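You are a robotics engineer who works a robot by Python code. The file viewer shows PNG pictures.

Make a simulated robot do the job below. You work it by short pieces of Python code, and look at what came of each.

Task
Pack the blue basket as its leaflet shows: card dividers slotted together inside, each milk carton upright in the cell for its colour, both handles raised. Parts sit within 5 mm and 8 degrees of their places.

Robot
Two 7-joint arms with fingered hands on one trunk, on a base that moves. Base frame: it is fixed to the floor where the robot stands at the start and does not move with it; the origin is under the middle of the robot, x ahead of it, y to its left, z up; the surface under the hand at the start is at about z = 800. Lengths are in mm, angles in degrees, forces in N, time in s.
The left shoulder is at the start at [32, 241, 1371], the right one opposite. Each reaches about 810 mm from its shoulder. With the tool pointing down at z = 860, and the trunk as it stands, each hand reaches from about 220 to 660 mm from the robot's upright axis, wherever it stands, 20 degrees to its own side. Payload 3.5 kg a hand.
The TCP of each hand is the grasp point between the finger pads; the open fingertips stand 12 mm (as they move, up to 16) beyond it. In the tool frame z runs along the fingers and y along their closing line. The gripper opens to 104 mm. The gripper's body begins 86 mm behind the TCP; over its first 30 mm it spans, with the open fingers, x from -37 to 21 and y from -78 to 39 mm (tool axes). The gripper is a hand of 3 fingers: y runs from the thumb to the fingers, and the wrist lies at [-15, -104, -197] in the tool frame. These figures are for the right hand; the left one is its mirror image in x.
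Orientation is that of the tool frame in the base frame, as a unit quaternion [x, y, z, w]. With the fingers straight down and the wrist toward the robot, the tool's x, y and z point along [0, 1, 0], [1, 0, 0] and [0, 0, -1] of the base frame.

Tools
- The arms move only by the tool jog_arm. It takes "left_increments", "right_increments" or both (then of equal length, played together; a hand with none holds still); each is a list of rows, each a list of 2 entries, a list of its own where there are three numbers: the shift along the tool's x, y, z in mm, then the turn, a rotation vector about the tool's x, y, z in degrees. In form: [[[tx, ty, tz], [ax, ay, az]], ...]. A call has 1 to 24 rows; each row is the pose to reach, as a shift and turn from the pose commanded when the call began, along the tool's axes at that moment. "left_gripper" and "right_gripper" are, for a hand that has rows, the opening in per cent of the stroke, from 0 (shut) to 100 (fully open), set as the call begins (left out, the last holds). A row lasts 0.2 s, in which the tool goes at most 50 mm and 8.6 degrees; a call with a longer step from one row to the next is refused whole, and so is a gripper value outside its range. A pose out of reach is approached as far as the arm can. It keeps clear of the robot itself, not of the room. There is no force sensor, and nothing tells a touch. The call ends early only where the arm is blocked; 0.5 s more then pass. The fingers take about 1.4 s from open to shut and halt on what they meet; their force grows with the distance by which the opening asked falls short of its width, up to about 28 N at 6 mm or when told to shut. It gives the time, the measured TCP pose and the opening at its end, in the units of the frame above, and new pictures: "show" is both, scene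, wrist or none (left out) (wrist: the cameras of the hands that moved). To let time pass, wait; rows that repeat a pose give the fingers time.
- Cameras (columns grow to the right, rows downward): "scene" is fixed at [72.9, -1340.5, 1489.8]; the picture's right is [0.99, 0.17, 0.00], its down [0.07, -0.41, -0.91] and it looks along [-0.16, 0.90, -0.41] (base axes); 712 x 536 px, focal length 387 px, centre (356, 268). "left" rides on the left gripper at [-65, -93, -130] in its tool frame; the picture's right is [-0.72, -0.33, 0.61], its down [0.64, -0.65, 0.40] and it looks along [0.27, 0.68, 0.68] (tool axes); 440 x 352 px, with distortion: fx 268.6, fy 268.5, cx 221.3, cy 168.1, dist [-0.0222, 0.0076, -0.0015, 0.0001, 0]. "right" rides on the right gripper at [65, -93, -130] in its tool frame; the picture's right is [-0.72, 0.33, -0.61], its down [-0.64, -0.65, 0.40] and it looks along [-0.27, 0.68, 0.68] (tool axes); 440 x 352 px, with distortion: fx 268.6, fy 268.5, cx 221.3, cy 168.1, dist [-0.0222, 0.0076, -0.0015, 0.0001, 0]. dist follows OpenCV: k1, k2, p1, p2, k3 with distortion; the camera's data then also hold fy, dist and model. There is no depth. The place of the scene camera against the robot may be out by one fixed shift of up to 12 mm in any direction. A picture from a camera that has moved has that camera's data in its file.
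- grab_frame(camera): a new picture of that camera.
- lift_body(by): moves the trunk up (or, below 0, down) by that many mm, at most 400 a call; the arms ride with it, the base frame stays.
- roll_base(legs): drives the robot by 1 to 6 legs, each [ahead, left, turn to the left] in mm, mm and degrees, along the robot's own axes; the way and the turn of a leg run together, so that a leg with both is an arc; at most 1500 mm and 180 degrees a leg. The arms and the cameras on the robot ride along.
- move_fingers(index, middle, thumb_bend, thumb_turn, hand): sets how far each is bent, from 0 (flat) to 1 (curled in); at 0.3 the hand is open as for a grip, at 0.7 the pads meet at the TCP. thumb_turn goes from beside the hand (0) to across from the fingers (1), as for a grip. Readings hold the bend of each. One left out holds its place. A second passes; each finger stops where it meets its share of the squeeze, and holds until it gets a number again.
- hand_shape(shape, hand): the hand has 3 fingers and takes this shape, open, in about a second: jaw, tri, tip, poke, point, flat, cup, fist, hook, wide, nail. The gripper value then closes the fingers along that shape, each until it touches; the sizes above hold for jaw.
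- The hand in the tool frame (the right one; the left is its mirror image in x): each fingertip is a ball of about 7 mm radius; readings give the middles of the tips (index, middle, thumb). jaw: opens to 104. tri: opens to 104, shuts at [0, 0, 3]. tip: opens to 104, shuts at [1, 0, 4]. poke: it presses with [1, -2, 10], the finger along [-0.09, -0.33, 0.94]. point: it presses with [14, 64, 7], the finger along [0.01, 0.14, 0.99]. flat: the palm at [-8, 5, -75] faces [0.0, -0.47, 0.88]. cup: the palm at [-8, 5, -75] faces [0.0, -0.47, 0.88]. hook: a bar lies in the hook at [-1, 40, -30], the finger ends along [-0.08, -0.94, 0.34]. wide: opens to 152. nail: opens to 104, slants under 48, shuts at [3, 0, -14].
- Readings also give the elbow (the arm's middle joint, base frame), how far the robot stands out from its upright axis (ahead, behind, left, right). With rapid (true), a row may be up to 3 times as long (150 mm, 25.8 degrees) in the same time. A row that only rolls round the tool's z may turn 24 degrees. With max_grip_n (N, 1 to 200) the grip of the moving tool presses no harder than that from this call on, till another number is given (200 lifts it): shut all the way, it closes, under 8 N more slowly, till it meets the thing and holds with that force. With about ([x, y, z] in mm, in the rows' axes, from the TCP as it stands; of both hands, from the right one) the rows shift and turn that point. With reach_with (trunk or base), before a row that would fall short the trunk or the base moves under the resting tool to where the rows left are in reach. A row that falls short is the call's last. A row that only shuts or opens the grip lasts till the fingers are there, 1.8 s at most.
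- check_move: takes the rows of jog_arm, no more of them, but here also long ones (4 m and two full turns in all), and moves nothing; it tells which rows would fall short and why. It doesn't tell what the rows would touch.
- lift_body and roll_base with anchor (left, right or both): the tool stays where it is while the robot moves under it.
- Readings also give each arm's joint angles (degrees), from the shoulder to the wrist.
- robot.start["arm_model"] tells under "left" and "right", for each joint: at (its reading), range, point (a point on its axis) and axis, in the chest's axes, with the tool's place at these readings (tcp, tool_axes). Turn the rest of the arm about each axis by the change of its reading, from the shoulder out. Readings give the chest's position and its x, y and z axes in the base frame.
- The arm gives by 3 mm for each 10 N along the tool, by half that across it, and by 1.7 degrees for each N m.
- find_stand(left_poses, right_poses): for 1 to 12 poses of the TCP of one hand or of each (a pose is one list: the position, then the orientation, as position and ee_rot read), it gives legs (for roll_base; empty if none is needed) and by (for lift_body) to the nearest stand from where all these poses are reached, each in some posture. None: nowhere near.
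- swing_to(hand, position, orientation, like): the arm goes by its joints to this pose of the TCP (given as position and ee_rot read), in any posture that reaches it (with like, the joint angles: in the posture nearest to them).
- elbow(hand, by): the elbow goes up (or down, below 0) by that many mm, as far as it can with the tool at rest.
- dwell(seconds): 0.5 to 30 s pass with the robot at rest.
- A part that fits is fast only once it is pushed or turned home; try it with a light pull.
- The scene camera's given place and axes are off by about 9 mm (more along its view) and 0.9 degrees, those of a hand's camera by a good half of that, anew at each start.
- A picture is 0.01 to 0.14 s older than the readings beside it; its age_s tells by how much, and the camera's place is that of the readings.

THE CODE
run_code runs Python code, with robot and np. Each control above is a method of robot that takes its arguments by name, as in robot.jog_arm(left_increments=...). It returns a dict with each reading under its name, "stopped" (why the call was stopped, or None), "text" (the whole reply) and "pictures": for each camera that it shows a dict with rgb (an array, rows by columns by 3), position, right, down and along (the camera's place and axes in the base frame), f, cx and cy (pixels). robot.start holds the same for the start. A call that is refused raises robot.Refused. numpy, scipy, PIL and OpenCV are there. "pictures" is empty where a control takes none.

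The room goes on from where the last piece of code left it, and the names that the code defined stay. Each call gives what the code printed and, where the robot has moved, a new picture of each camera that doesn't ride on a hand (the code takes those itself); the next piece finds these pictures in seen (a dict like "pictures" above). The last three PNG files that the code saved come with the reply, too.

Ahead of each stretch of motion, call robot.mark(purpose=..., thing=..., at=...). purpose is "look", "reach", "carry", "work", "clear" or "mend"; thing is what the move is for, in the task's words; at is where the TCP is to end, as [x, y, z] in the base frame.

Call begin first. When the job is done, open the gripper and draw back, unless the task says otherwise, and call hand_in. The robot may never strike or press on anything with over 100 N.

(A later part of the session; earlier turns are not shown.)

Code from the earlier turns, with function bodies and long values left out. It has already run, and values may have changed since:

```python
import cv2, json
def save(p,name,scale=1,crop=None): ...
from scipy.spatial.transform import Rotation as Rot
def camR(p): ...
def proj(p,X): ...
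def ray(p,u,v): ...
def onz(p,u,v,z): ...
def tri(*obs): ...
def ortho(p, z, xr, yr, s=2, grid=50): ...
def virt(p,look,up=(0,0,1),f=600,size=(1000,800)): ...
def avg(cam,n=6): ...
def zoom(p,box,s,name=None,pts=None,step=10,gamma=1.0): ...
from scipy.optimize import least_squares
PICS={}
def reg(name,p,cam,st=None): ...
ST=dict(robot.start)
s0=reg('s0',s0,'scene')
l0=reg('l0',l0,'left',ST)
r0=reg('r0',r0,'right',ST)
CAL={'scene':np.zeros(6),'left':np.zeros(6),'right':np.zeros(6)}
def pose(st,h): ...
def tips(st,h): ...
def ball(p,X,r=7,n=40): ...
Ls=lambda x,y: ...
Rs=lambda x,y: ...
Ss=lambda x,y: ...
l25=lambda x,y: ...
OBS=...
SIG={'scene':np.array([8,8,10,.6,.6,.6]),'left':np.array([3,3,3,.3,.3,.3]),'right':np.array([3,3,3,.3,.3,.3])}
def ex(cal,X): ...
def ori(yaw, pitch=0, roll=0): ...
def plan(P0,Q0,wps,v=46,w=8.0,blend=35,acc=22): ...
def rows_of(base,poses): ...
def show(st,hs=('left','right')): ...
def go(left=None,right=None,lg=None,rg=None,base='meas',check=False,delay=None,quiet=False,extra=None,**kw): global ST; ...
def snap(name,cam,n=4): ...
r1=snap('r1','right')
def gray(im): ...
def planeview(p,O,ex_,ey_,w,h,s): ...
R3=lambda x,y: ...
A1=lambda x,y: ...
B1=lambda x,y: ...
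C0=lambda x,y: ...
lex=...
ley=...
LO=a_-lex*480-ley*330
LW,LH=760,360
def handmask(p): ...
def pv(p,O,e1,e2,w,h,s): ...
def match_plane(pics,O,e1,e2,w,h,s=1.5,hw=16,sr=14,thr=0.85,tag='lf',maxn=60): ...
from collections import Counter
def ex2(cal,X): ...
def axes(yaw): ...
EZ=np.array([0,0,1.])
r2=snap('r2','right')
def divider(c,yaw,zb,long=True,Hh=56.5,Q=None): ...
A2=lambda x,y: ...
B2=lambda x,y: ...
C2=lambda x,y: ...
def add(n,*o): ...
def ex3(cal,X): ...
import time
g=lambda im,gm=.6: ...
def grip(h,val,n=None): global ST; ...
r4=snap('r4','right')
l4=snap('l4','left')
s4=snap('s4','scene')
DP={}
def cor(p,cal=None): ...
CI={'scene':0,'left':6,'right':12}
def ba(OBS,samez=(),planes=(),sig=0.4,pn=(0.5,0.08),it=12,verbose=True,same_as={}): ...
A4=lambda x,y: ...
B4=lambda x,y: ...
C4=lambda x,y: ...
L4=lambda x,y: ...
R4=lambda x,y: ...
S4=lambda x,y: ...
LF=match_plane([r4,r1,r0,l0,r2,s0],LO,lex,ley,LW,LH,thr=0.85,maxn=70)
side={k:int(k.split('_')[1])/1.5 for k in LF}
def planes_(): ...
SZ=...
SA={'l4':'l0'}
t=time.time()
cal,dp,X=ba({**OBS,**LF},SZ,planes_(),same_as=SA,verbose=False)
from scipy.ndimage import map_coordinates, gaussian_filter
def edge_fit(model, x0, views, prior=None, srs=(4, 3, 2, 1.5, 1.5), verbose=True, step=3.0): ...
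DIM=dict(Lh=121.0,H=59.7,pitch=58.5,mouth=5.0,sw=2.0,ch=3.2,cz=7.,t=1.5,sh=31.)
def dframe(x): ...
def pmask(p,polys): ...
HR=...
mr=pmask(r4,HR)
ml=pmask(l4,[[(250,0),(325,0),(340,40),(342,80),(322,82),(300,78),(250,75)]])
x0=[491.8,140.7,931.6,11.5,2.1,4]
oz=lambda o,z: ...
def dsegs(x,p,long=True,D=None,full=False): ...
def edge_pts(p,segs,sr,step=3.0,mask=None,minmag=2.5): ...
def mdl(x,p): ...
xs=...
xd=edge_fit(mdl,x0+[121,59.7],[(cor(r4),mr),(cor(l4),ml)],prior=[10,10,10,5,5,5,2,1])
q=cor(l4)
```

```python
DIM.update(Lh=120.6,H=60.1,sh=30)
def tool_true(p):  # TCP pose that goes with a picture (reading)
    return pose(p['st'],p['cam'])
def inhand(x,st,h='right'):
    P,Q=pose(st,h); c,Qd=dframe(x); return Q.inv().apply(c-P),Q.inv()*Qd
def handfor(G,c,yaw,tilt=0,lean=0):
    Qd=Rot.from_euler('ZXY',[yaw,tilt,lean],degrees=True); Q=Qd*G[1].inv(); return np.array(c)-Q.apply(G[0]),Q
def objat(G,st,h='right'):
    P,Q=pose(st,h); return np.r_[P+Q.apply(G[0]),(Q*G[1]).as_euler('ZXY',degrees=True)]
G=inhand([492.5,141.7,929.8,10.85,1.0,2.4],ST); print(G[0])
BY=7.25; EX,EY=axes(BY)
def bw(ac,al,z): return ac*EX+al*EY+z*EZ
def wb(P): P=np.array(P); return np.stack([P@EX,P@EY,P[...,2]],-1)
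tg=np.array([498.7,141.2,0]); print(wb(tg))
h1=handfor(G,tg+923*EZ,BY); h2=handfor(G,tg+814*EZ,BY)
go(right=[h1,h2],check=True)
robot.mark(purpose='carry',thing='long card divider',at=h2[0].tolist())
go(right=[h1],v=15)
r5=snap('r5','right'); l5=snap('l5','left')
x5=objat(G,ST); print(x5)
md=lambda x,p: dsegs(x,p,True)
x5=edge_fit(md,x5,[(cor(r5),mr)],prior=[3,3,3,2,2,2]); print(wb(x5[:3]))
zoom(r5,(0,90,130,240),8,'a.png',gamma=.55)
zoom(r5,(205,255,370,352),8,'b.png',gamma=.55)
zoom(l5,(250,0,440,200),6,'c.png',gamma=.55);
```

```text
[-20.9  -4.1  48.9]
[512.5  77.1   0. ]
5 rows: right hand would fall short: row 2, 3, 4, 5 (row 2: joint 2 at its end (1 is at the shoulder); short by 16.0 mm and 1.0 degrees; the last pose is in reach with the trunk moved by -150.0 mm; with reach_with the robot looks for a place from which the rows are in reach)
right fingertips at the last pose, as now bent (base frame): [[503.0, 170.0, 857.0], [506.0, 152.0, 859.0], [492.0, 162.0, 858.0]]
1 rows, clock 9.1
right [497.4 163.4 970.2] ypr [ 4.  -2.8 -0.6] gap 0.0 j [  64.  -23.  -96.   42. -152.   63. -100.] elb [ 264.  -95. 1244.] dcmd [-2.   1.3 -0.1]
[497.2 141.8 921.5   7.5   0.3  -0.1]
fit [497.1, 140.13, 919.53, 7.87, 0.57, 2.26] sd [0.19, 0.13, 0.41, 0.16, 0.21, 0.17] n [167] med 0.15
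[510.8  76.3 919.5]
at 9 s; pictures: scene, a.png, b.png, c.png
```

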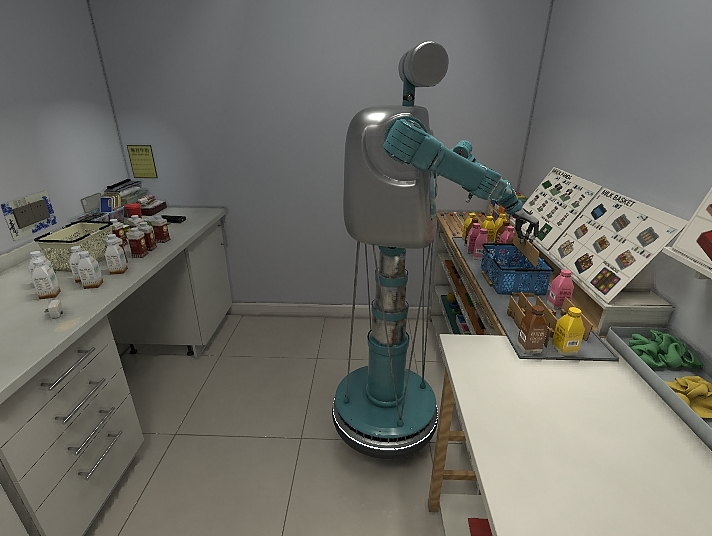

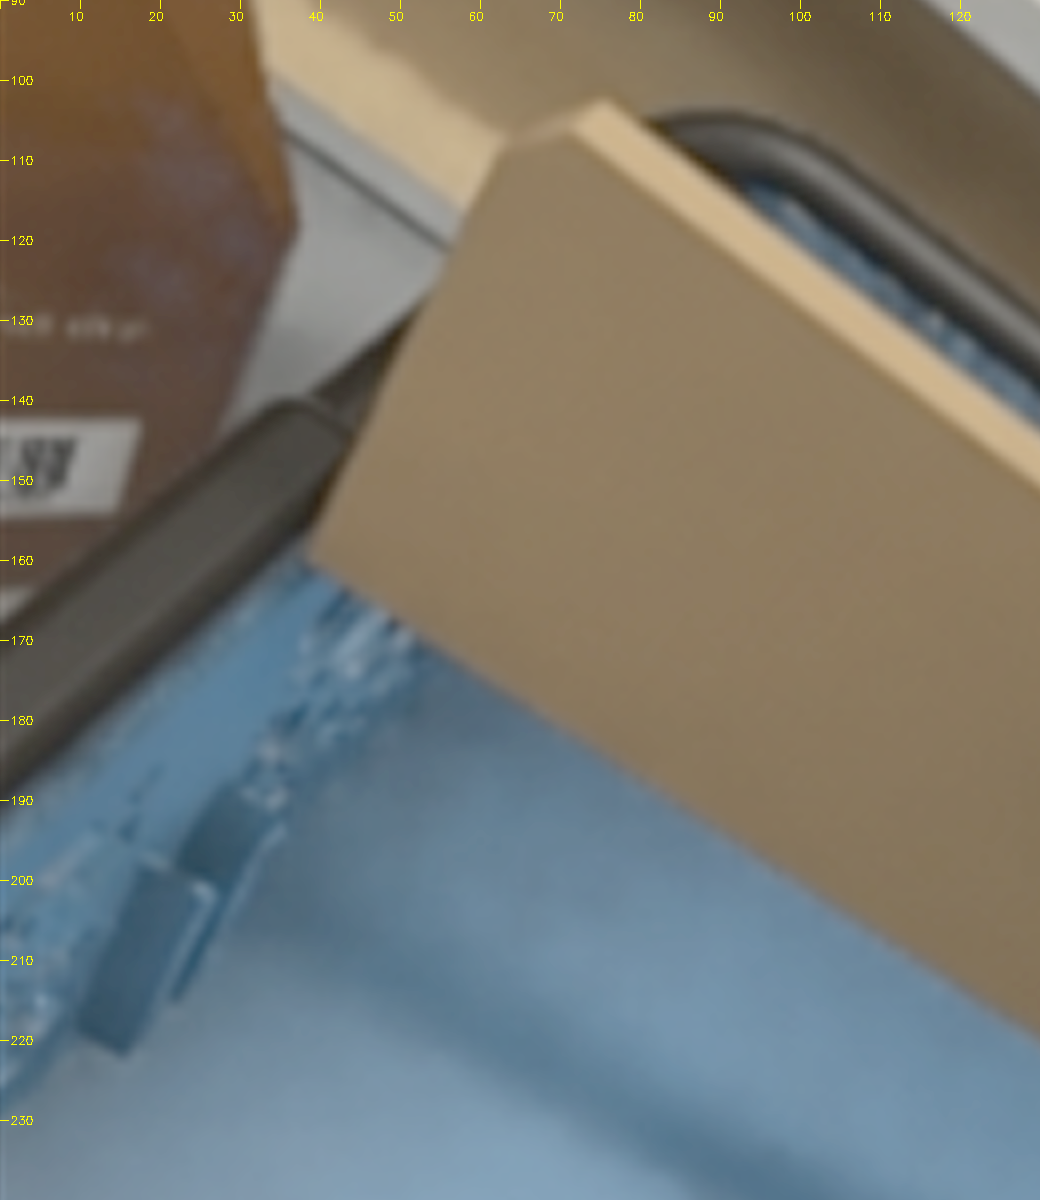

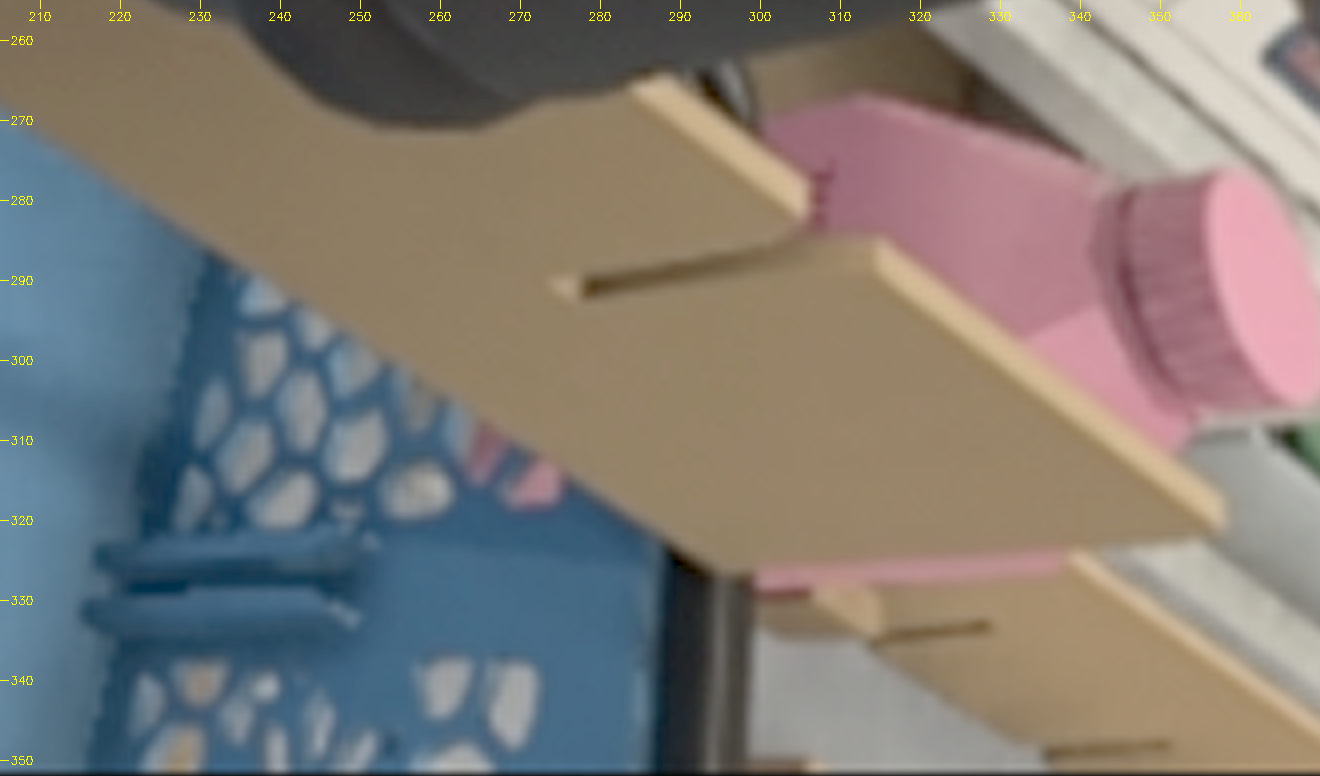

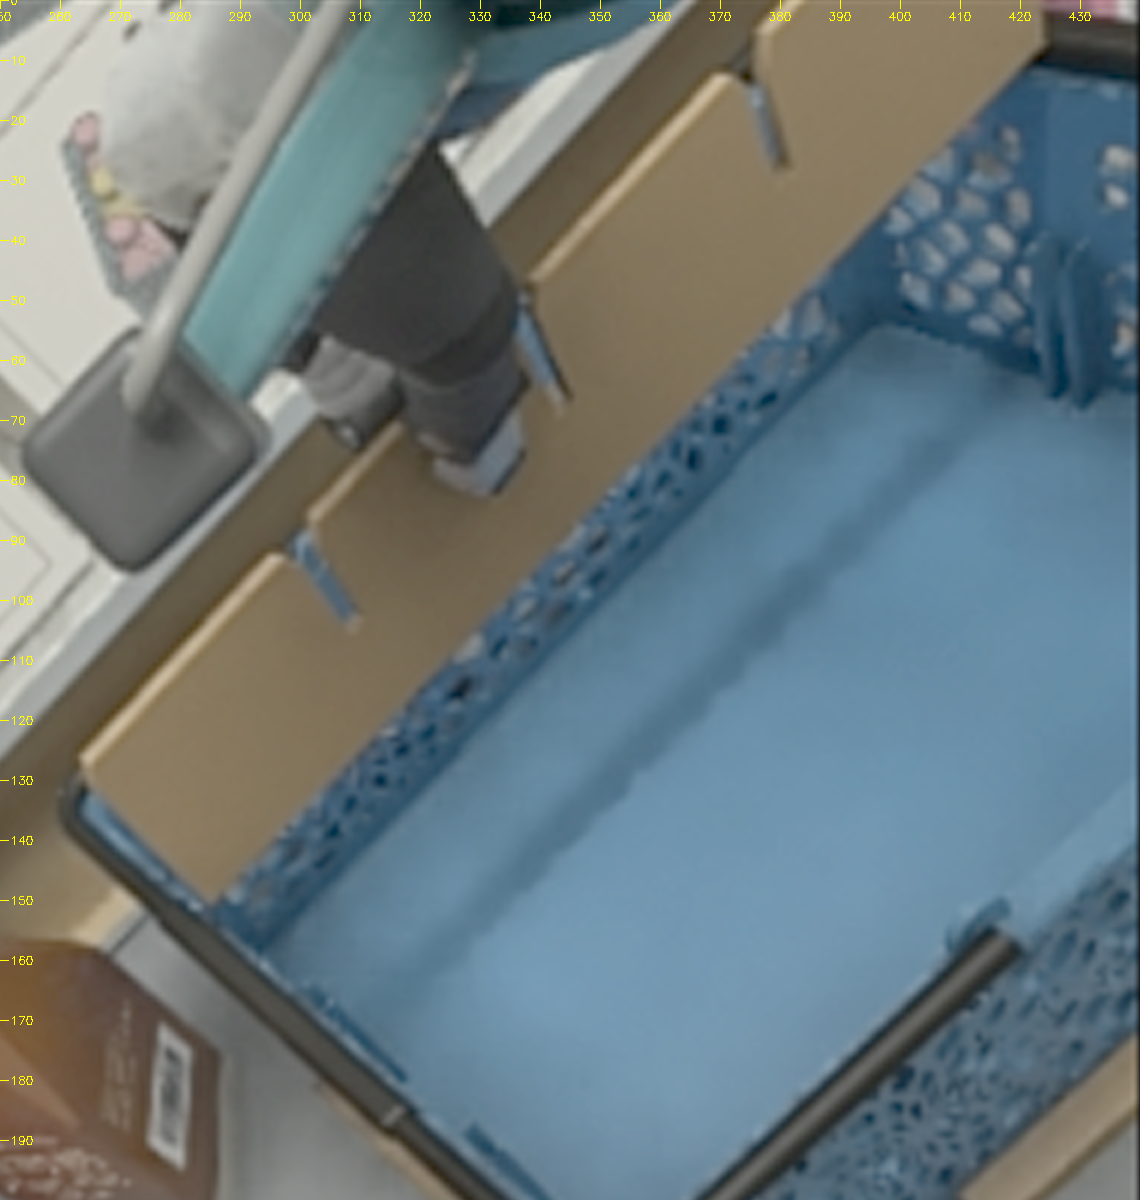

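```python
AM=robot.start['arm_model']
def chest(st): return np.array(st['chest position']),np.array(st['chest axes']).T
def fk(h,q,ch):
    m=AM[h]; Rm=np.eye(3); t=np.zeros(3); pts=[];ax=[]
    for i in range(7):
        p=np.array(m['point'][i]); a=np.array(m['axis'][i]); a=a/np.linalg.norm(a); pts.append(Rm@p+t); ax.append(Rm@a)
        Ri=Rot.from_rotvec(a*np.radians(q[i]-m['at'][i])).as_matrix(); t=t+Rm@(p-Ri@p); Rm=Rm@Ri
    c,C=ch; return c+C@(Rm@np.array(m['tcp'])+t),C@Rm@np.array(m['tool_axes']).T,c+np.array(pts)@C.T,np.array(ax)@C.T
def ik(h,P,Q,ch,q0,it=60,k=0.3):
    rg=np.array(AM[h]['range']); q=np.array(q0,float); M=Q.as_matrix(); mid=rg.mean(1); hw=(rg[:,1]-rg[:,0])/2
    for _ in range(it):
        p,Rm,pts,ax=fk(h,q,ch); e=np.r_[P-p,200*Rot.from_matrix(M@Rm.T).as_rotvec()]
        J=np.vstack([np.cross(ax,p-pts).T,200*ax.T]); Ji=J.T@np.linalg.inv(J@J.T+100*np.eye(6))
        lo=np.maximum(q-rg[:,0],.5); hi=np.maximum(rg[:,1]-q,.5); gq=np.clip(300*(1/lo**2-1/hi**2),-5,5)
        dq=np.degrees(Ji@e)+k*10*(np.eye(7)-np.linalg.pinv(J)@J)@gq
        q=np.clip(q+dq*min(1,12/max(abs(dq).max(),1e-9)),rg[:,0],rg[:,1])
    p,Rm,pts,ax=fk(h,q,ch); err=np.linalg.norm(np.r_[P-p,200*Rot.from_matrix(M@Rm.T).as_rotvec()])
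    mg=np.minimum(q-rg[:,0],rg[:,1]-q); return q,err,mg.min(),int(mg.argmin())+1,pts[3]
ch0=chest(ST); print(fk('right',ST['right_joint angles'],ch0)[0],ST['right_position'])
BC=bw(512.5-29.25,77.0,0)
def cell(r,c,z): return BC+EX*58.5*(1-r)+EY*58.5*(1.5-c)+z*EZ   # r 0 back..2 front, c 0 left..3 right
TR=[('L back',[497,163,860],4),('L front',[440,156,860],4),('pickL2',[465,-165,857],7),('pickS1',[602,-180,857],7),('pickS3',[420,-200,857],7),
 ('Sl+',BC+58.5*EY+860*EZ,97),('Sl-',BC+58.5*EY+860*EZ,-83),('Sr+',BC-58.5*EY+860*EZ,97),('Sr-',BC-58.5*EY+860*EZ,-83),('Sl+hi',BC+58.5*EY+1000*EZ,97),('Sl-hi',BC+58.5*EY+1000*EZ,-83),('yel',[529,-322,940],20),('c03',cell(0,3,945),7),('c23hi',cell(2,3,1090),7),('c22',cell(2,2,945),7)]
TL=[('far',[496,601,940],7),('near',[350,420,940],7),('nearhi',[350,420,1090],7),('c02',cell(0,2,945),7),('c02-',cell(0,2,945),-38),('c12hi',cell(1,2,1090),7),('c20hi',cell(2,0,1090),7),('c23',cell(2,3,945),-38)]
for dy,dz in ((0,0),(0,-100),(0,-150),(80,0),(80,-80),(130,-60)):
    ch=(ch0[0]+[0,dy,dz],ch0[1]); o=[]
    for h,T_ in (('right',TR),('left',TL)):
        for n,P,yw in T_:
            q,e,mg,j,el=ik(h,np.array(P,float),ori(yw),ch,r1['st'][h+'_joint angles'],it=40); o.append(f"{n}:{'X%d'%e if e>3 else '%d(j%d)'%(mg,j)}")
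    print(dy,dz,' '.join(o))
q=cor(r5); a=zoom(q,(20,90,380,352),3.5,'a.png',step=20,gamma=.7,pts=[np.array(s_) for s_ in dsegs(objat(G,ST),q,True,None,True)])
```

```text
[496.8 164.  969.9] [497.4, 163.4, 970.2]
0 0 L back:X195 L front:X57 pickL2:X11 pickS1:34(j5) pickS3:X38 Sl+:X355 Sl-:X317 Sr+:X346 Sr-:X170 Sl+hi:X288 Sl-hi:X339 yel:20(j7) c03:18(j2) c23hi:28(j5) c22:15(j2) far:40(j4) near:30(j4) nearhi:12(j4) c02:32(j2) c02-:41(j2) c12hi:11(j6) c20hi:9(j4) c23:40(j2)
0 -100 L back:X22 L front:5(j2) pickL2:8(j5) pickS1:29(j5) pickS3:2(j5) Sl+:X313 Sl-:X248 Sr+:X321 Sr-:X225 Sl+hi:X266 Sl-hi:X322 yel:14(j7) c03:24(j2) c23hi:28(j6) c22:19(j2) far:51(j6) near:17(j4) nearhi:10(j4) c02:25(j6) c02-:42(j6) c12hi:18(j6) c20hi:6(j4) c23:30(j4)
0 -150 L back:2(j2) L front:8(j2) pickL2:13(j5) pickS1:31(j5) pickS3:9(j5) Sl+:X297 Sl-:X352 Sr+:X266 Sr-:X197 Sl+hi:X250 Sl-hi:X309 yel:11(j7) c03:25(j2) c23hi:28(j6) c22:21(j2) far:45(j6) near:12(j4) nearhi:11(j4) c02:18(j6) c02-:36(j6) c12hi:21(j6) c20hi:8(j4) c23:26(j4)
80 0 L back:7(j2) L front:13(j2) pickL2:1(j5) pickS1:21(j7) pickS3:0(j5) Sl+:X349 Sl-:X207 Sr+:X389 Sr-:X96 Sl+hi:X264 Sl-hi:X259 yel:X82 c03:20(j5) c23hi:24(j5) c22:15(j5) far:61(j6) near:22(j4) nearhi:3(j4) c02:24(j2) c02-:32(j2) c12hi:9(j6) c20hi:6(j6) c23:30(j2)
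80 -80 L back:15(j2) L front:18(j2) pickL2:8(j5) pickS1:32(j7) pickS3:6(j5) Sl+:X318 Sl-:X262 Sr+:X339 Sr-:X73 Sl+hi:X203 Sl-hi:X215 yel:X47 c03:24(j5) c23hi:23(j4) c22:20(j5) far:50(j6) near:10(j4) nearhi:0(j4) c02:26(j2) c02-:35(j2) c12hi:14(j6) c20hi:10(j4) c23:32(j2)
130 -60 L back:19(j5) L front:15(j5) pickL2:11(j5) pickS1:21(j7) pickS3:10(j5) Sl+:X335 Sl-:X208 Sr+:X367 Sr-:8(j2) Sl+hi:X205 Sl-hi:X97 yel:X117 c03:21(j5) c23hi:18(j4) c22:16(j5) far:50(j6) near:10(j4) nearhi:X19 c02:20(j2) c02-:28(j2) c12hi:9(j6) c20hi:15(j6) c23:25(j2)
at 9 s; pictures: a.png
```

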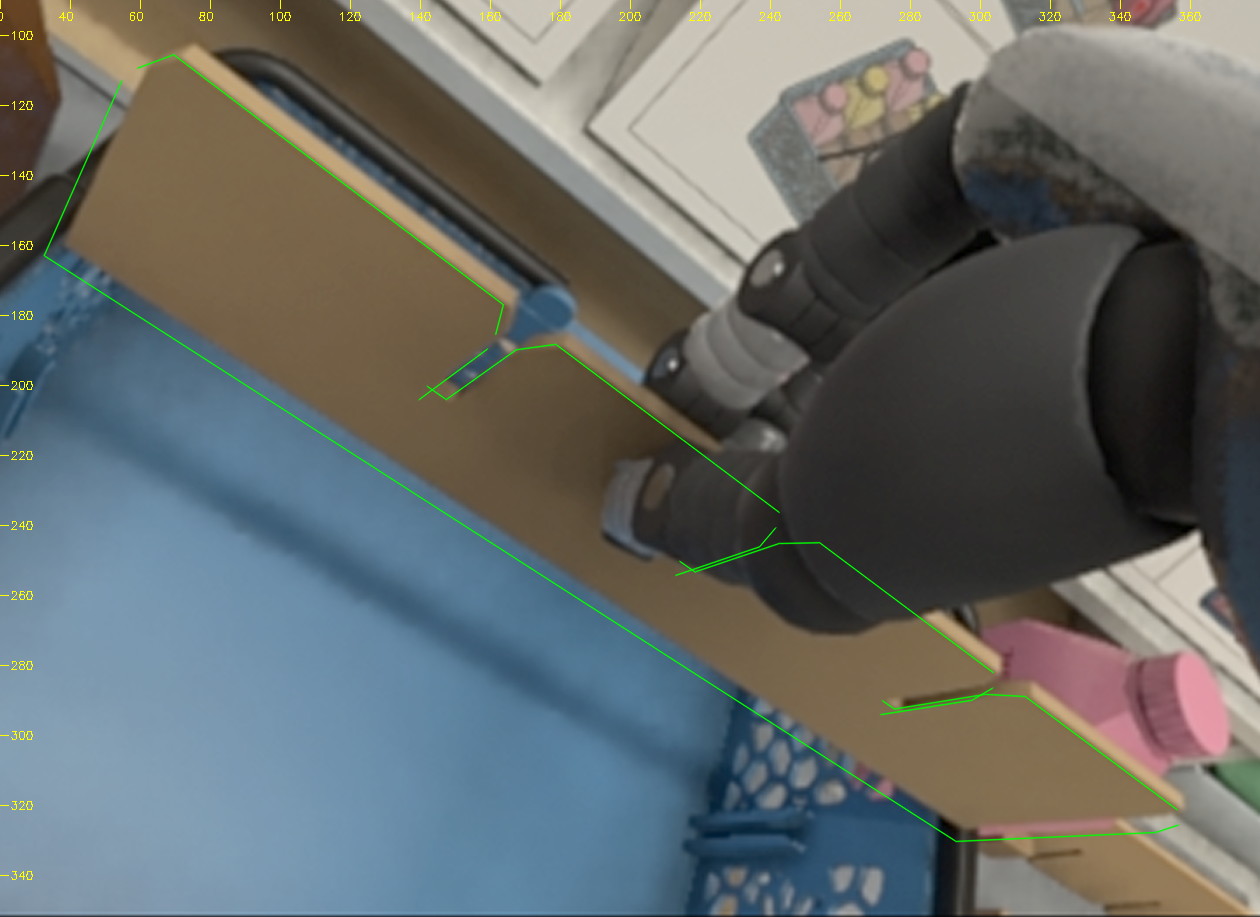

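```python
np.set_printoptions(precision=2)
for n in ('r0','r1','r2','r3','r4','r5','l0','l4','l5'):
    p=PICS[n]; P,Q=pose(p['st'],p['cam']); print(n,Q.inv().apply(p['position']-P),np.round(Q.inv().apply(camR(p)),4).ravel().tolist(),np.round(DP.get(n,np.zeros(1)),2))
print(robot.grab_frame(camera='right')['text'])
print(ST['text'])
np.set_printoptions(precision=1)
```

```text
r0 [  65.72  -92.82 -129.92] [-0.7206, 0.3259, -0.6122, -0.6394, -0.6538, 0.4046, -0.2684, 0.6829, 0.6794] [ 0.12  0.13 -0.32  0.04  0.03  0.04]
r1 [  65.6   -93.57 -129.88] [-0.7193, 0.3264, -0.6132, -0.6409, -0.6525, 0.4043, -0.2682, 0.6838, 0.6786] [ 0.53 -0.44  0.07 -0.02 -0.06 -0.04]
r2 [  64.18  -92.92 -132.08] [-0.7189, 0.327, -0.6133, -0.6407, -0.654, 0.4023, -0.2694, 0.6822, 0.6797] [-0.85 -0.12  0.23 -0.03  0.04  0.  ]
r3 [  64.14  -93.   -131.98] [-0.7193, 0.3257, -0.6135, -0.6402, -0.6538, 0.4035, -0.2697, 0.683, 0.6788] [0.]
r4 [  65.6   -92.65 -129.64] [-0.7198, 0.3287, -0.6115, -0.6411, -0.6528, 0.4037, -0.2665, 0.6826, 0.6805] [ 0.23  0.45  0.19  0.03 -0.04 -0.  ]
r5 [  64.38  -90.2  -129.79] [-0.7189, 0.3264, -0.6137, -0.6417, -0.6508, 0.4057, -0.2671, 0.6855, 0.6774] [0.]
l0 [ -65.99  -94.29 -131.67] [-0.7182, -0.3251, 0.6152, 0.6414, -0.6522, 0.4041, 0.2699, 0.6848, 0.677] [-0.03  0.06 -0.13  0.01 -0.01 -0.02]
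l4 [ -66.09  -94.39 -131.57] [-0.7179, -0.325, 0.6156, 0.6416, -0.6522, 0.4038, 0.2702, 0.6848, 0.6769] [-0.03  0.06 -0.13  0.01 -0.01 -0.02]
l5 [ -65.99  -94.39 -131.57] [-0.7181, -0.3251, 0.6153, 0.6415, -0.6522, 0.4039, 0.27, 0.6847, 0.6771] [0.]
taken
clock: 9.1
left_position: [344.7, 304.1, 1082.5]
left_ee_rot: [0.707, 0.707, -0.001, 0.0]
left_finger_gap: 103.6
left_shape: jaw
left_bend: [0.3, 0.3, 0.3, 0.97]
left_fingertips: [[-6.5, 58.5, 2.9], [11.2, 58.9, 4.4], [-0.5, -59.2, 1.4]]
left_joint angles: [-5.6, 36.2, 6.9, 142.8, 30.3, -93.9, 24.4]
left_elbow: [30.0, 424.1, 1128.2]
right_position: [497.4, 163.4, 970.2]
right_ee_rot: [0.682, 0.731, 0.013, 0.021]
right_finger_gap: 0.0
right_shape: jaw
right_bend: [0.69, 0.71, 0.7, 1.0]
right_fingertips: [[7.8, 4.4, 3.7], [-11.1, 6.1, 2.9], [-0.2, -6.8, 3.6]]
right_joint angles: [64.2, -23.1, -96.2, 41.9, -152.1, 63.2, -99.8]
right_elbow: [264.4, -95.4, 1243.8]
right joints allow a turn about the tool's z of: [0.0, -50.0]
trunk travel left (down, up): [-466.0, 288.0]
robot x, y, heading: [-0.3, 0.2, -0.3]
stands out: [545.0, 240.0, 495.0, 310.0]
chest position: [10.8, -0.1, 1372.0]
chest axes: [[0.9994, 0.0, -0.0333], [0.0, 1.0, 0.0002], [0.0333, -0.0002, 0.9994]]
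at 9 s; pictures: none, as the robot has not moved
```

```python
def rodr(a,th):
    K=np.array([[0,-a[2],a[1]],[a[2],0,-a[0]],[-a[1],a[0],0]]); return np.eye(3)+np.sin(th)*K+(1-np.cos(th))*K@K
AMn={h:dict(p=np.array(AM[h]['point']),a=np.array(AM[h]['axis'])/np.linalg.norm(AM[h]['axis'],axis=1)[:,None],at=np.array(AM[h]['at']),tcp=np.array(AM[h]['tcp']),T=np.array(AM[h]['tool_axes']).T) for h in AM}
def fk(h,q,ch):
    m=AMn[h]; Rm=np.eye(3); t=np.zeros(3); pts=np.zeros((7,3));ax=np.zeros((7,3)); th=np.radians(q-m['at'])
    for i in range(7):
        p=m['p'][i]; a=m['a'][i]; pts[i]=Rm@p+t; ax[i]=Rm@a; Ri=rodr(a,th[i]); t=t+Rm@(p-Ri@p); Rm=Rm@Ri
    c,C=ch; return c+C@(Rm@m['tcp']+t),C@Rm@m['T'],c+pts@C.T,ax@C.T
def ik(h,P,Q,ch,q0,it=50,k=1.0):
    rg=np.array(AM[h]['range']); q=np.array(q0,float); M=Q.as_matrix()
    for n in range(it):
        p,Rm,pts,ax=fk(h,q,ch); e=np.r_[P-p,200*cv2.Rodrigues(M@Rm.T)[0].ravel()]
        J=np.vstack([np.cross(ax,p-pts).T,200*ax.T]); act=np.ones(7,bool)
        lo=np.maximum(q-rg[:,0],1); hi=np.maximum(rg[:,1]-q,1); gq=np.clip(600*(1/lo**2-1/hi**2),-3,3)*(k if n<it-6 else 0)
        for _ in range(2):
            Ja=J*act; Ji=Ja.T@np.linalg.inv(Ja@Ja.T+50*np.eye(6)); dq=np.degrees(Ji@e)+(np.eye(7)-Ji@Ja)@(gq*act)
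            bad=((q<=rg[:,0])&(dq<0))|((q>=rg[:,1])&(dq>0))
            if not bad.any(): break
            act&=~bad
        q=np.clip(q+dq*min(1,15/max(abs(dq).max(),1e-9)),rg[:,0],rg[:,1])
    p,Rm,pts,ax=fk(h,q,ch); err=np.linalg.norm(np.r_[P-p,200*cv2.Rodrigues(M@Rm.T)[0].ravel()])
    mg=np.minimum(q-rg[:,0],rg[:,1]-q); return q,err,mg.min(),int(mg.argmin())+1,pts[3]
seeds={'A':[61,20,-80,80,-146,57,-123],'B':[50,20,-60,80,34,-57,57],'C':[20,30,-10,90,-30,-60,-20]}
for dy,dz in ((0,0),(0,-150),(80,0),(80,-100)):
    ch=(ch0[0]+[0,dy,dz],ch0[1]); print('stand',dy,dz)
    for n,P,yw in TR:
        o=[]
        for sn,sd in seeds.items():
            q,e,mg,j,el=ik('right',np.array(P,float),ori(yw),ch,sd); o.append(f"{sn}:"+('X%d'%e if e>3 else '%d(j%d)%s'%(mg,j,np.round(q).astype(int).tolist())))
        print('  ',n,' '.join(o))
```

```text
stand 0 0
   L back A:X44 B:X38 C:X38
   L front A:X6 B:X5 C:X5
   pickL2 A:X3 B:55(j2)[33, 33, -67, 87, 11, -51, 59] C:29(j2)[9, 6, -17, 87, 1, -55, 11]
   pickS1 A:33(j5)[59, 15, -94, 38, -131, 25, -136] B:35(j4)[51, 13, -67, 38, 36, -31, 30] C:23(j2)[40, 1, -12, 38, 8, -38, 1]
   pickS3 A:X18 B:47(j4)[27, 42, -66, 97, 8, -50, 62] C:32(j2)[-1, 10, -12, 97, 5, -55, 7]
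   Sl+ A:X60 B:X118 C:X51
   Sl- A:X142 B:X150 C:X143
   Sr+ A:X34 B:X32 C:X29
   Sr- A:X69 B:X68 C:X68
   Sl+hi A:X90 B:X10 C:X10
   Sl-hi A:X122 B:X105 C:X120
   yel A:17(j7)[74, 52, -110, 78, -114, 19, -154] B:65(j4)[46, 51, -64, 78, 60, -36, 8] C:43(j2)[23, 21, -1, 78, 35, -66, -25]
   c03 A:18(j2)[70, -4, -105, 56, -141, 53, -101] B:18(j2)[55, -4, -75, 56, 18, -61, 62] C:9(j2)[40, -13, -43, 56, -6, -63, 41]
   c23hi A:26(j5)[83, 10, -97, 106, -138, 85, -86] B:18(j6)[66, 9, -81, 106, 30, -96, 80] C:11(j6)[29, -11, -44, 106, -12, -103, 34]
   c22 A:16(j2)[72, -6, -113, 80, -147, 70, -78] B:19(j2)[45, -3, -80, 80, 6, -80, 74] C:11(j2)[25, -11, -55, 80, -16, -78, 50]
stand 0 -150
   L back A:2(j2)[74, -21, -102, 49, -137, 66, -98] B:2(j2)[61, -21, -78, 49, 19, -72, 70] C:1(j2)[57, -22, -71, 49, 12, -73, 66]
   L front A:7(j2)[75, -15, -104, 69, -140, 75, -86] B:8(j2)[56, -15, -81, 69, 16, -84, 77] C:4(j2)[43, -19, -64, 69, -3, -86, 62]
   pickL2 A:13(j5)[64, 45, -88, 111, -151, 65, -108] B:32(j4)[45, 42, -65, 111, 26, -72, 58] C:30(j6)[14, 7, -15, 111, 4, -85, 11]
   pickS1 A:30(j5)[70, 31, -87, 74, -133, 50, -131] B:51(j2)[58, 28, -64, 74, 38, -58, 38] C:27(j2)[38, 4, -12, 74, 8, -71, 4]
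   pickS3 A:9(j5)[56, 55, -83, 122, -155, 66, -109] B:22(j4)[39, 52, -63, 122, 24, -71, 60] C:22(j4)[5, 10, -9, 122, 7, -86, 7]
   Sl+ A:X90 B:X8 C:X8
   Sl- A:X136 B:X121 C:X114
   Sr+ A:X16 B:23(j2)[66, 0, -74, 52, 91, -62, -57] C:16(j2)[54, -6, -46, 52, 63, -76, -60]
   Sr- A:X41 B:X41 C:X39
   Sl+hi A:X171 B:3(j2)[82, -19, -72, 37, 94, -69, -47] C:1(j2)[78, -21, -58, 37, 79, -74, -48]
   Sl-hi A:X125 B:X115 C:X118
   yel A:9(j7)[78, 63, -86, 95, -108, 46, -162] B:48(j4)[56, 59, -56, 95, 65, -57, 12] C:25(j6)[32, 25, 1, 95, 36, -90, -15]
   c03 A:25(j2)[82, 3, -92, 75, -134, 72, -107] B:23(j2)[69, 1, -73, 75, 31, -81, 61] C:13(j2)[51, -10, -45, 75, 5, -88, 40]
   c23hi A:25(j6)[103, 10, -89, 107, -115, 90, -90] B:18(j6)[97, 9, -82, 107, 60, -96, 87] C:X30
   c22 A:21(j2)[85, -2, -98, 96, -135, 86, -84] B:18(j6)[69, -1, -83, 96, 30, -96, 82] C:6(j2)[35, -16, -51, 96, -10, -103, 43]
stand 80 0
   L back A:7(j2)[60, -16, -116, 38, -144, 46, -91] B:8(j2)[46, -14, -78, 38, 6, -52, 71] C:3(j2)[36, -19, -47, 38, -17, -51, 56]
   L front A:12(j5)[63, -9, -120, 61, -151, 58, -76] B:17(j2)[40, -5, -79, 61, 0, -64, 76] C:10(j2)[23, -13, -49, 61, -21, -61, 54]
   pickL2 A:0(j5)[40, 45, -78, 87, -163, 40, -116] B:56(j4)[31, 43, -64, 87, 18, -42, 53] C:34(j2)[7, 11, -7, 87, 12, -54, -1]
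   pickS1 A:20(j7)[61, 22, -101, 37, -111, 18, -152] B:34(j4)[51, 21, -66, 37, 51, -28, 15] C:29(j2)[40, 7, -6, 37, 18, -39, -14]
   pickS3 A:0(j5)[16, 48, -49, 95, -164, 42, -134] B:48(j4)[25, 52, -63, 95, 14, -40, 57] C:38(j2)[-2, 15, -2, 95, 17, -54, -4]
   Sl+ A:X36 B:X38 C:X39
   Sl- A:X85 B:X84 C:X90
   Sr+ A:X23 B:9(j4)[56, -8, -68, 12, 98, -58, -97] C:10(j4)[53, -10, -34, 13, 64, -62, -98]
   Sr- A:X30 B:X30 C:X30
   Sl+hi A:X16 B:18(j2)[65, -5, -77, 48, 90, -59, -55] C:11(j2)[53, -11, -46, 48, 60, -73, -59]
   Sl-hi A:X65 B:X68 C:X68
   yel A:X22 B:65(j4)[46, 54, -62, 68, 81, -34, -16] C:50(j2)[26, 28, 2, 68, 45, -64, -36]
   c03 A:18(j5)[71, 11, -104, 72, -145, 54, -100] B:33(j2)[51, 10, -71, 72, 18, -63, 58] C:20(j2)[33, -3, -37, 72, -2, -67, 32]
   c23hi A:22(j5)[80, 25, -94, 118, -141, 85, -91] B:20(j6)[63, 24, -76, 118, 30, -95, 75] C:10(j6)[24, -4, -34, 118, -9, -105, 24]
   c22 A:10(j5)[71, 9, -112, 96, -154, 72, -78] B:33(j6)[41, 11, -76, 96, 6, -81, 70] C:20(j2)[16, -3, -46, 96, -15, -79, 39]
stand 80 -100
   L back A:17(j2)[72, -6, -107, 66, -143, 63, -90] B:18(j2)[53, -5, -77, 66, 14, -72, 70] C:10(j2)[37, -13, -50, 66, -8, -73, 50]
   L front A:18(j5)[74, -2, -111, 82, -146, 71, -79] B:22(j2)[47, 0, -78, 82, 9, -82, 74] C:13(j2)[27, -10, -52, 82, -14, -81, 49]
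   pickL2 A:10(j5)[52, 54, -81, 105, -153, 51, -117] B:38(j4)[38, 51, -62, 105, 27, -56, 52] C:34(j2)[9, 12, -4, 105, 13, -74, 0]
   pickS1 A:31(j7)[66, 37, -89, 65, -128, 37, -141] B:56(j2)[53, 34, -63, 65, 44, -46, 27] C:31(j2)[36, 9, -4, 65, 14, -62, -8]
   pickS3 A:7(j5)[43, 64, -76, 114, -156, 49, -117] B:30(j4)[31, 61, -61, 114, 25, -52, 56] C:30(j4)[0, 15, 2, 114, 18, -74, -2]
   Sl+ A:X21 B:14(j2)[62, -9, -77, 38, 92, -56, -63] C:8(j2)[52, -15, -44, 38, 58, -69, -67]
   Sl- A:X64 B:X73 C:X68
   Sr+ A:X18 B:34(j2)[60, 11, -73, 57, 92, -61, -65] C:24(j2)[46, 2, -39, 57, 62, -78, -69]
   Sr- A:0(j2)[65, -23, -90, 27, -136, 100, -42] B:0(j2)[65, -23, -90, 27, 44, -100, 138] C:0(j2)[65, -23, -90, 27, 44, -100, 138]
   Sl+hi A:X108 B:22(j2)[74, -1, -74, 61, 91, -66, -43] C:14(j2)[61, -8, -48, 61, 65, -82, -47]
   Sl-hi A:X52 B:X58 C:X59
   yel A:X15 B:62(j4)[51, 62, -56, 82, 77, -47, -7] C:34(j6)[29, 30, 6, 82, 43, -80, -28]
   c03 A:24(j5)[77, 16, -93, 85, -140, 67, -107] B:37(j2)[60, 14, -70, 85, 27, -77, 58] C:20(j2)[39, -3, -35, 85, 1, -84, 29]
   c23hi A:23(j4)[93, 26, -88, 120, -125, 90, -93] B:19(j6)[86, 25, -81, 120, 52, -96, 83] C:X9
   c22 A:20(j5)[80, 13, -103, 108, -144, 82, -83] B:20(j6)[55, 13, -78, 108, 20, -94, 75] C:17(j2)[23, -6, -44, 108, -12, -97, 35]
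at 9 s; pictures: none, as the robot has not moved
```

```python
def stand(th,dz,dy=0,dx=0):
    Rz=Rot.from_euler('z',th,degrees=True).as_matrix(); return (Rz@ch0[0]+[dx,dy,dz],Rz@ch0[1])
TR2=[x for x in TR if '-' not in x[0]]+[('yelhi',[529,-322,1090],20),('brn',[430,-335,940],7),('pinkhi',[589,-52,1090],7)]
TL2=[('far',[496,601,940],7),('far2',[335,590,940],7),('far2hi',[335,590,1090],7),('near',[350,420,940],7),('nearhi',[350,420,1090],7),('nearhi2',[372,347,1090],-20),('c02',cell(0,2,945),7),('c02-',cell(0,2,945),-38),('c01hi',cell(0,1,1090),7),('c12hi',cell(1,2,1090),7),('c20hi',cell(2,0,1090),7),('c22hi',cell(2,2,1090),-20),('c23',cell(2,3,945),-38)]
for th,dz,dy in ((15,-60,0),(15,-100,0),(20,-60,0),(20,-100,0),(25,-60,0),(25,0,0),(12,-80,60)):
    ch=stand(th,dz,dy); o=[]
    for h,T_,sd in (('right',TR2[:2],seeds['A']),('right',TR2,seeds['B']),('left',TL2,ST['left_joint angles'])):
        for n,P,yw in T_:
            q,e,mg,j,el=ik(h,np.array(P,float),ori(yw),ch,sd); o.append(f"{n}:{'X%d'%e if e>3 else '%d(j%d)'%(mg,j)}")
        o.append('|')
    print(th,dz,dy,' '.join(o))
```

```text
15 -60 0 L back:17(j2) L front:19(j5) | L back:18(j2) L front:21(j2) pickL2:32(j4) pickS1:64(j4) pickS3:24(j4) Sl+:18(j2) Sr+:42(j2) Sl+hi:29(j2) yel:42(j4) c03:34(j6) c23hi:10(j6) c22:17(j6) yelhi:32(j4) brn:20(j4) pinkhi:28(j6) | far:9(j4) far2:52(j6) far2hi:35(j6) near:32(j4) nearhi:22(j4) nearhi2:26(j4) c02:21(j2) c02-:26(j2) c01hi:21(j6) c12hi:13(j6) c20hi:10(j6) c22hi:21(j6) c23:29(j2) |
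15 -100 0 L back:20(j2) L front:20(j5) | L back:20(j2) L front:23(j2) pickL2:26(j4) pickS1:57(j4) pickS3:17(j4) Sl+:23(j2) Sr+:45(j2) Sl+hi:30(j2) yel:38(j4) c03:29(j6) c23hi:17(j6) c22:13(j6) yelhi:32(j4) brn:15(j4) pinkhi:25(j6) | far:30(j4) far2:47(j6) far2hi:32(j6) near:28(j4) nearhi:21(j4) nearhi2:26(j4) c02:22(j2) c02-:27(j2) c01hi:18(j6) c12hi:12(j6) c20hi:14(j6) c22hi:20(j6) c23:29(j2) |
20 -60 0 L back:20(j5) L front:19(j5) | L back:24(j2) L front:27(j2) pickL2:28(j4) pickS1:58(j4) pickS3:21(j4) Sl+:28(j2) Sr+:50(j2) Sl+hi:37(j2) yel:39(j4) c03:32(j6) c23hi:11(j6) c22:15(j6) yelhi:29(j4) brn:17(j4) pinkhi:27(j6) | far:X22 far2:51(j6) far2hi:34(j6) near:37(j4) nearhi:26(j6) nearhi2:30(j6) c02:16(j2) c02-:20(j2) c01hi:24(j2) c12hi:17(j6) c20hi:13(j6) c22hi:23(j6) c23:25(j2) |
20 -100 0 L back:21(j5) L front:20(j5) | L back:27(j2) L front:24(j6) pickL2:22(j4) pickS1:52(j4) pickS3:14(j4) Sl+:32(j2) Sr+:53(j2) Sl+hi:38(j2) yel:35(j4) c03:27(j6) c23hi:17(j4) c22:10(j6) yelhi:29(j4) brn:13(j4) pinkhi:24(j6) | far:X10 far2:46(j6) far2hi:30(j6) near:32(j4) nearhi:24(j6) nearhi2:27(j6) c02:17(j2) c02-:21(j2) c01hi:22(j6) c12hi:16(j6) c20hi:13(j6) c22hi:22(j6) c23:25(j2) |
25 -60 0 L back:19(j5) L front:18(j5) | L back:31(j2) L front:27(j6) pickL2:25(j4) pickS1:53(j4) pickS3:19(j4) Sl+:37(j2) Sr+:58(j2) Sl+hi:45(j2) yel:36(j4) c03:30(j6) c23hi:12(j6) c22:12(j6) yelhi:26(j4) brn:16(j4) pinkhi:26(j6) | far:X41 far2:51(j6) far2hi:33(j6) near:42(j4) nearhi:26(j6) nearhi2:30(j6) c02:10(j2) c02-:12(j2) c01hi:20(j2) c12hi:18(j2) c20hi:16(j6) c22hi:25(j6) c23:21(j2) |
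25 0 0 L back:19(j5) L front:16(j5) | L back:26(j2) L front:29(j2) pickL2:37(j4) pickS1:66(j4) pickS3:31(j4) Sl+:29(j2) Sr+:52(j2) Sl+hi:43(j2) yel:44(j4) c03:38(j6) c23hi:6(j6) c22:21(j6) yelhi:28(j4) brn:25(j4) pinkhi:32(j6) | far:X65 far2:56(j2) far2hi:40(j6) near:50(j4) nearhi:31(j6) nearhi2:35(j6) c02:6(j2) c02-:4(j2) c01hi:19(j2) c12hi:18(j2) c20hi:20(j6) c22hi:26(j2) c23:20(j2) |
12 -80 60 L back:19(j5) L front:17(j5) | L back:27(j2) L front:29(j6) pickL2:31(j4) pickS1:64(j4) pickS3:24(j4) Sl+:30(j2) Sr+:49(j2) Sl+hi:36(j2) yel:49(j4) c03:34(j6) c23hi:12(j6) c22:16(j6) yelhi:41(j4) brn:26(j4) pinkhi:30(j6) | far:52(j6) far2:42(j4) far2hi:32(j6) near:21(j4) nearhi:12(j4) nearhi2:17(j4) c02:18(j2) c02-:24(j2) c01hi:17(j6) c12hi:13(j6) c20hi:10(j6) c22hi:18(j6) c23:24(j2) |
at 9 s; pictures: none, as the robot has not moved
```

```python
P,Q=pose(ST,'right')
robot.mark(purpose='carry',thing='long card divider',at=(P+15*EZ).tolist())
go(right=[(P+15*EZ,None)],v=15)
ST=robot.roll_base(legs=[[0,0,15]],anchor='both'); print(ST['stopped'],ST['robot x, y, heading']); show(ST)
if not ST['stopped']:
    ST=robot.lift_body(by=-80,anchor='both'); print(ST['text'])
r6=snap('r6','right'); l6=snap('l6','left'); s6=snap('s6','scene')
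zoom(r6,(0,0,440,352),2.5,'a.png',step=20,gamma=.7)
zoom(l6,(220,0,440,250),4,'b.png',step=20,gamma=.7);
```

```text
2 rows, clock 10.0
right [498.4 163.6 985.1] ypr [ 4.  -2.9 -0.6] gap 0.0 j [  66.  -22.  -96.   46. -151.   66. -100.] elb [ 272. -103. 1250.] dcmd [-1.   1.4 -0.2]
None [0.4, -0.2, 15.2]
left [ 344.1  305.4 1082.8] ypr [0.2 0.2 0.2] gap 103.6 j [ 17.  29. -16. 130.  27. -95.  19.] elb [  24.  400. 1121.] dcmd [-0.5  1.1  0.4]
right [496.5 165.  985. ] ypr [ 4.1 -2.5 -0.6] gap 0.0 j [  67.    0.  -93.   70. -153.   78.  -88.] elb [ 349. -126. 1242.] dcmd [-2.9  2.8 -0.3]
clock: 14.8
left_position: [343.9, 305.5, 1083.2]
left_ee_rot: [0.706, 0.709, 0.0, -0.001]
left_finger_gap: 103.6
left_shape: jaw
left_bend: [0.3, 0.3, 0.3, 0.97]
left_fingertips: [[-6.5, 58.5, 2.9], [11.2, 58.9, 4.4], [-0.5, -59.2, 1.4]]
left_joint angles: [31.5, 27.4, -13.4, 136.3, 35.5, -112.5, 23.7]
left_elbow: [94.6, 410.9, 1061.4]
right_position: [496.4, 164.8, 985.5]
right_ee_rot: [0.681, 0.732, 0.011, 0.019]
right_finger_gap: 0.0
right_shape: jaw
right_bend: [0.69, 0.71, 0.71, 1.0]
right_fingertips: [[6.7, 4.0, 4.4], [-11.2, 5.8, 1.9], [-0.2, -6.8, 3.6]]
right_joint angles: [75.6, 3.5, -88.3, 83.1, -147.8, 89.7, -89.0]
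right_elbow: [381.6, -135.1, 1193.8]
trunk travel left (down, up): [-386.0, 369.0]
robot x, y, heading: [0.4, -0.2, 15.2]
stands out: [568.0, 240.0, 441.0, 301.0]
chest position: [24.2, 6.4, 1290.5]
chest axes: [[0.9625, 0.2622, -0.0694], [-0.2629, 0.9648, 0.0], [0.067, 0.0183, 0.9976]]
at 15 s; pictures: scene, a.png, b.png
```

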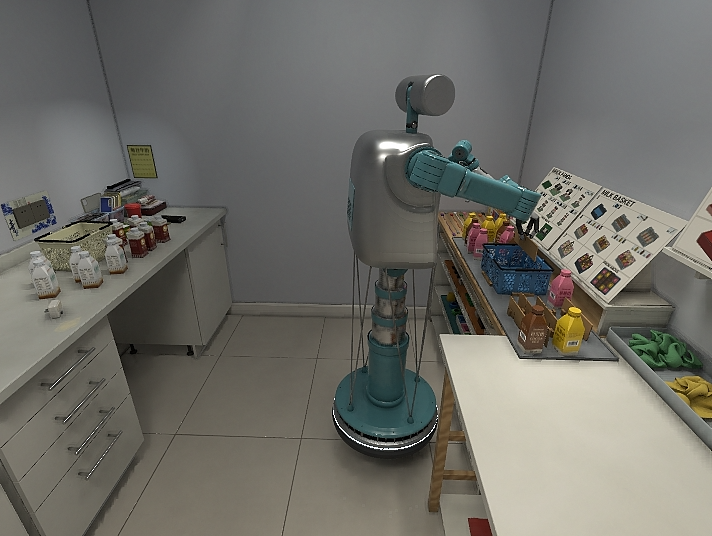

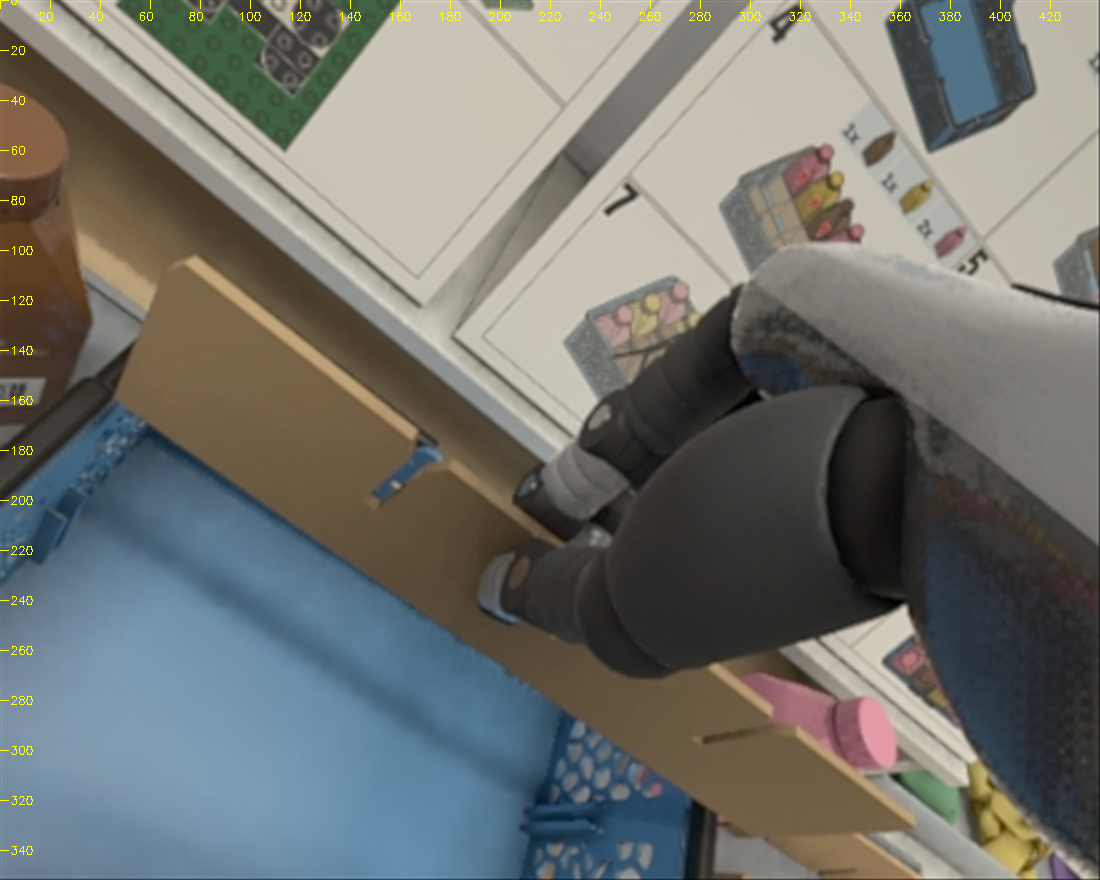

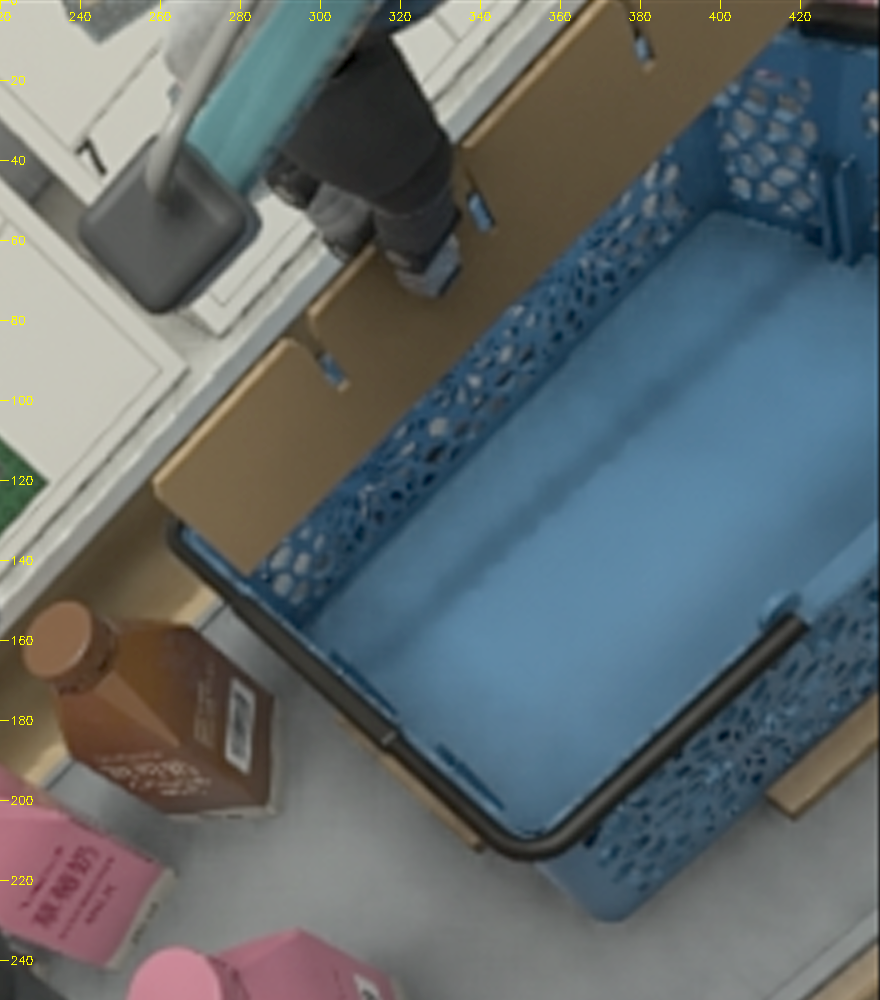

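```python
def pts_fit(obs,x0,long=True,prior=(20,20,20,10,10,10)):
    # obs: list of (pic,u,v,(thickness coord, along, up))
    def f(x):
        c,Q=dframe(x); return np.r_[np.concatenate([proj(p,c+Q.apply(m))[0]-[u,v] for p,u,v,m in obs]),(x-x0)/np.array(prior)]
    s=least_squares(f,x0); print('pts',s.x,np.abs(s.fun).max().round(2)); return s.x
q6=cor(r6); ql6=cor(l6); Lh=DIM['Lh']; Hh=DIM['H']
x6=pts_fit([(q6,114/2.5,400/2.5,(-1.5,Lh,0)),(q6,750/2.5,835/2.5,(-1.5,-Lh,0)),(q6,914/2.5,822/2.5,(0,-Lh+3,Hh)),(q6,188/2.5,260/2.5,(0,Lh-3,Hh)),(q6,372/2.5,503/2.5,(0,58.5,30)),(q6,698/2.5,740/2.5,(0,-58.5,30))],objat(G,ST))
x6=edge_fit(md,x6,[(q6,mr)],prior=[3,3,3,2,2,2],srs=(3,2,1.5,1.5)); print(wb(x6[:3]))
ml6=pmask(l6,[[(240,0),(325,0),(338,40),(338,76),(322,78),(300,68),(240,80)]])
x6b=edge_fit(md,x6,[(ql6,ml6)],prior=[3,3,3,2,2,2],srs=(3,2,1.5,1.5))
zoom(q6,(20,90,380,352),3.5,'a.png',step=20,gamma=.7,pts=[np.array(s_) for s_ in dsegs(x6,q6,True,None,True)])
zoom(ql6,(240,0,440,180),5,'b.png',step=20,gamma=.7,pts=[np.array(s_) for s_ in dsegs(x6,ql6,True,None,True)]);
```

```text
pts [496.7 141.2 938.2   5.3  -1.6  -1.2] 1.16
fit [496.69, 141.49, 938.07, 5.08, -1.95, -0.53] sd [0.1, 0.09, 0.21, 0.08, 0.12, 0.09] n [209] med 0.11
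[510.6  77.7 938.1]
fit [497.55, 140.83, 938.44, 4.72, -2.27, -1.03] sd [1.95, 0.29, 2.31, 0.39, 0.41, 0.56] n [109] med 0.06
at 15 s; pictures: a.png, b.png
```

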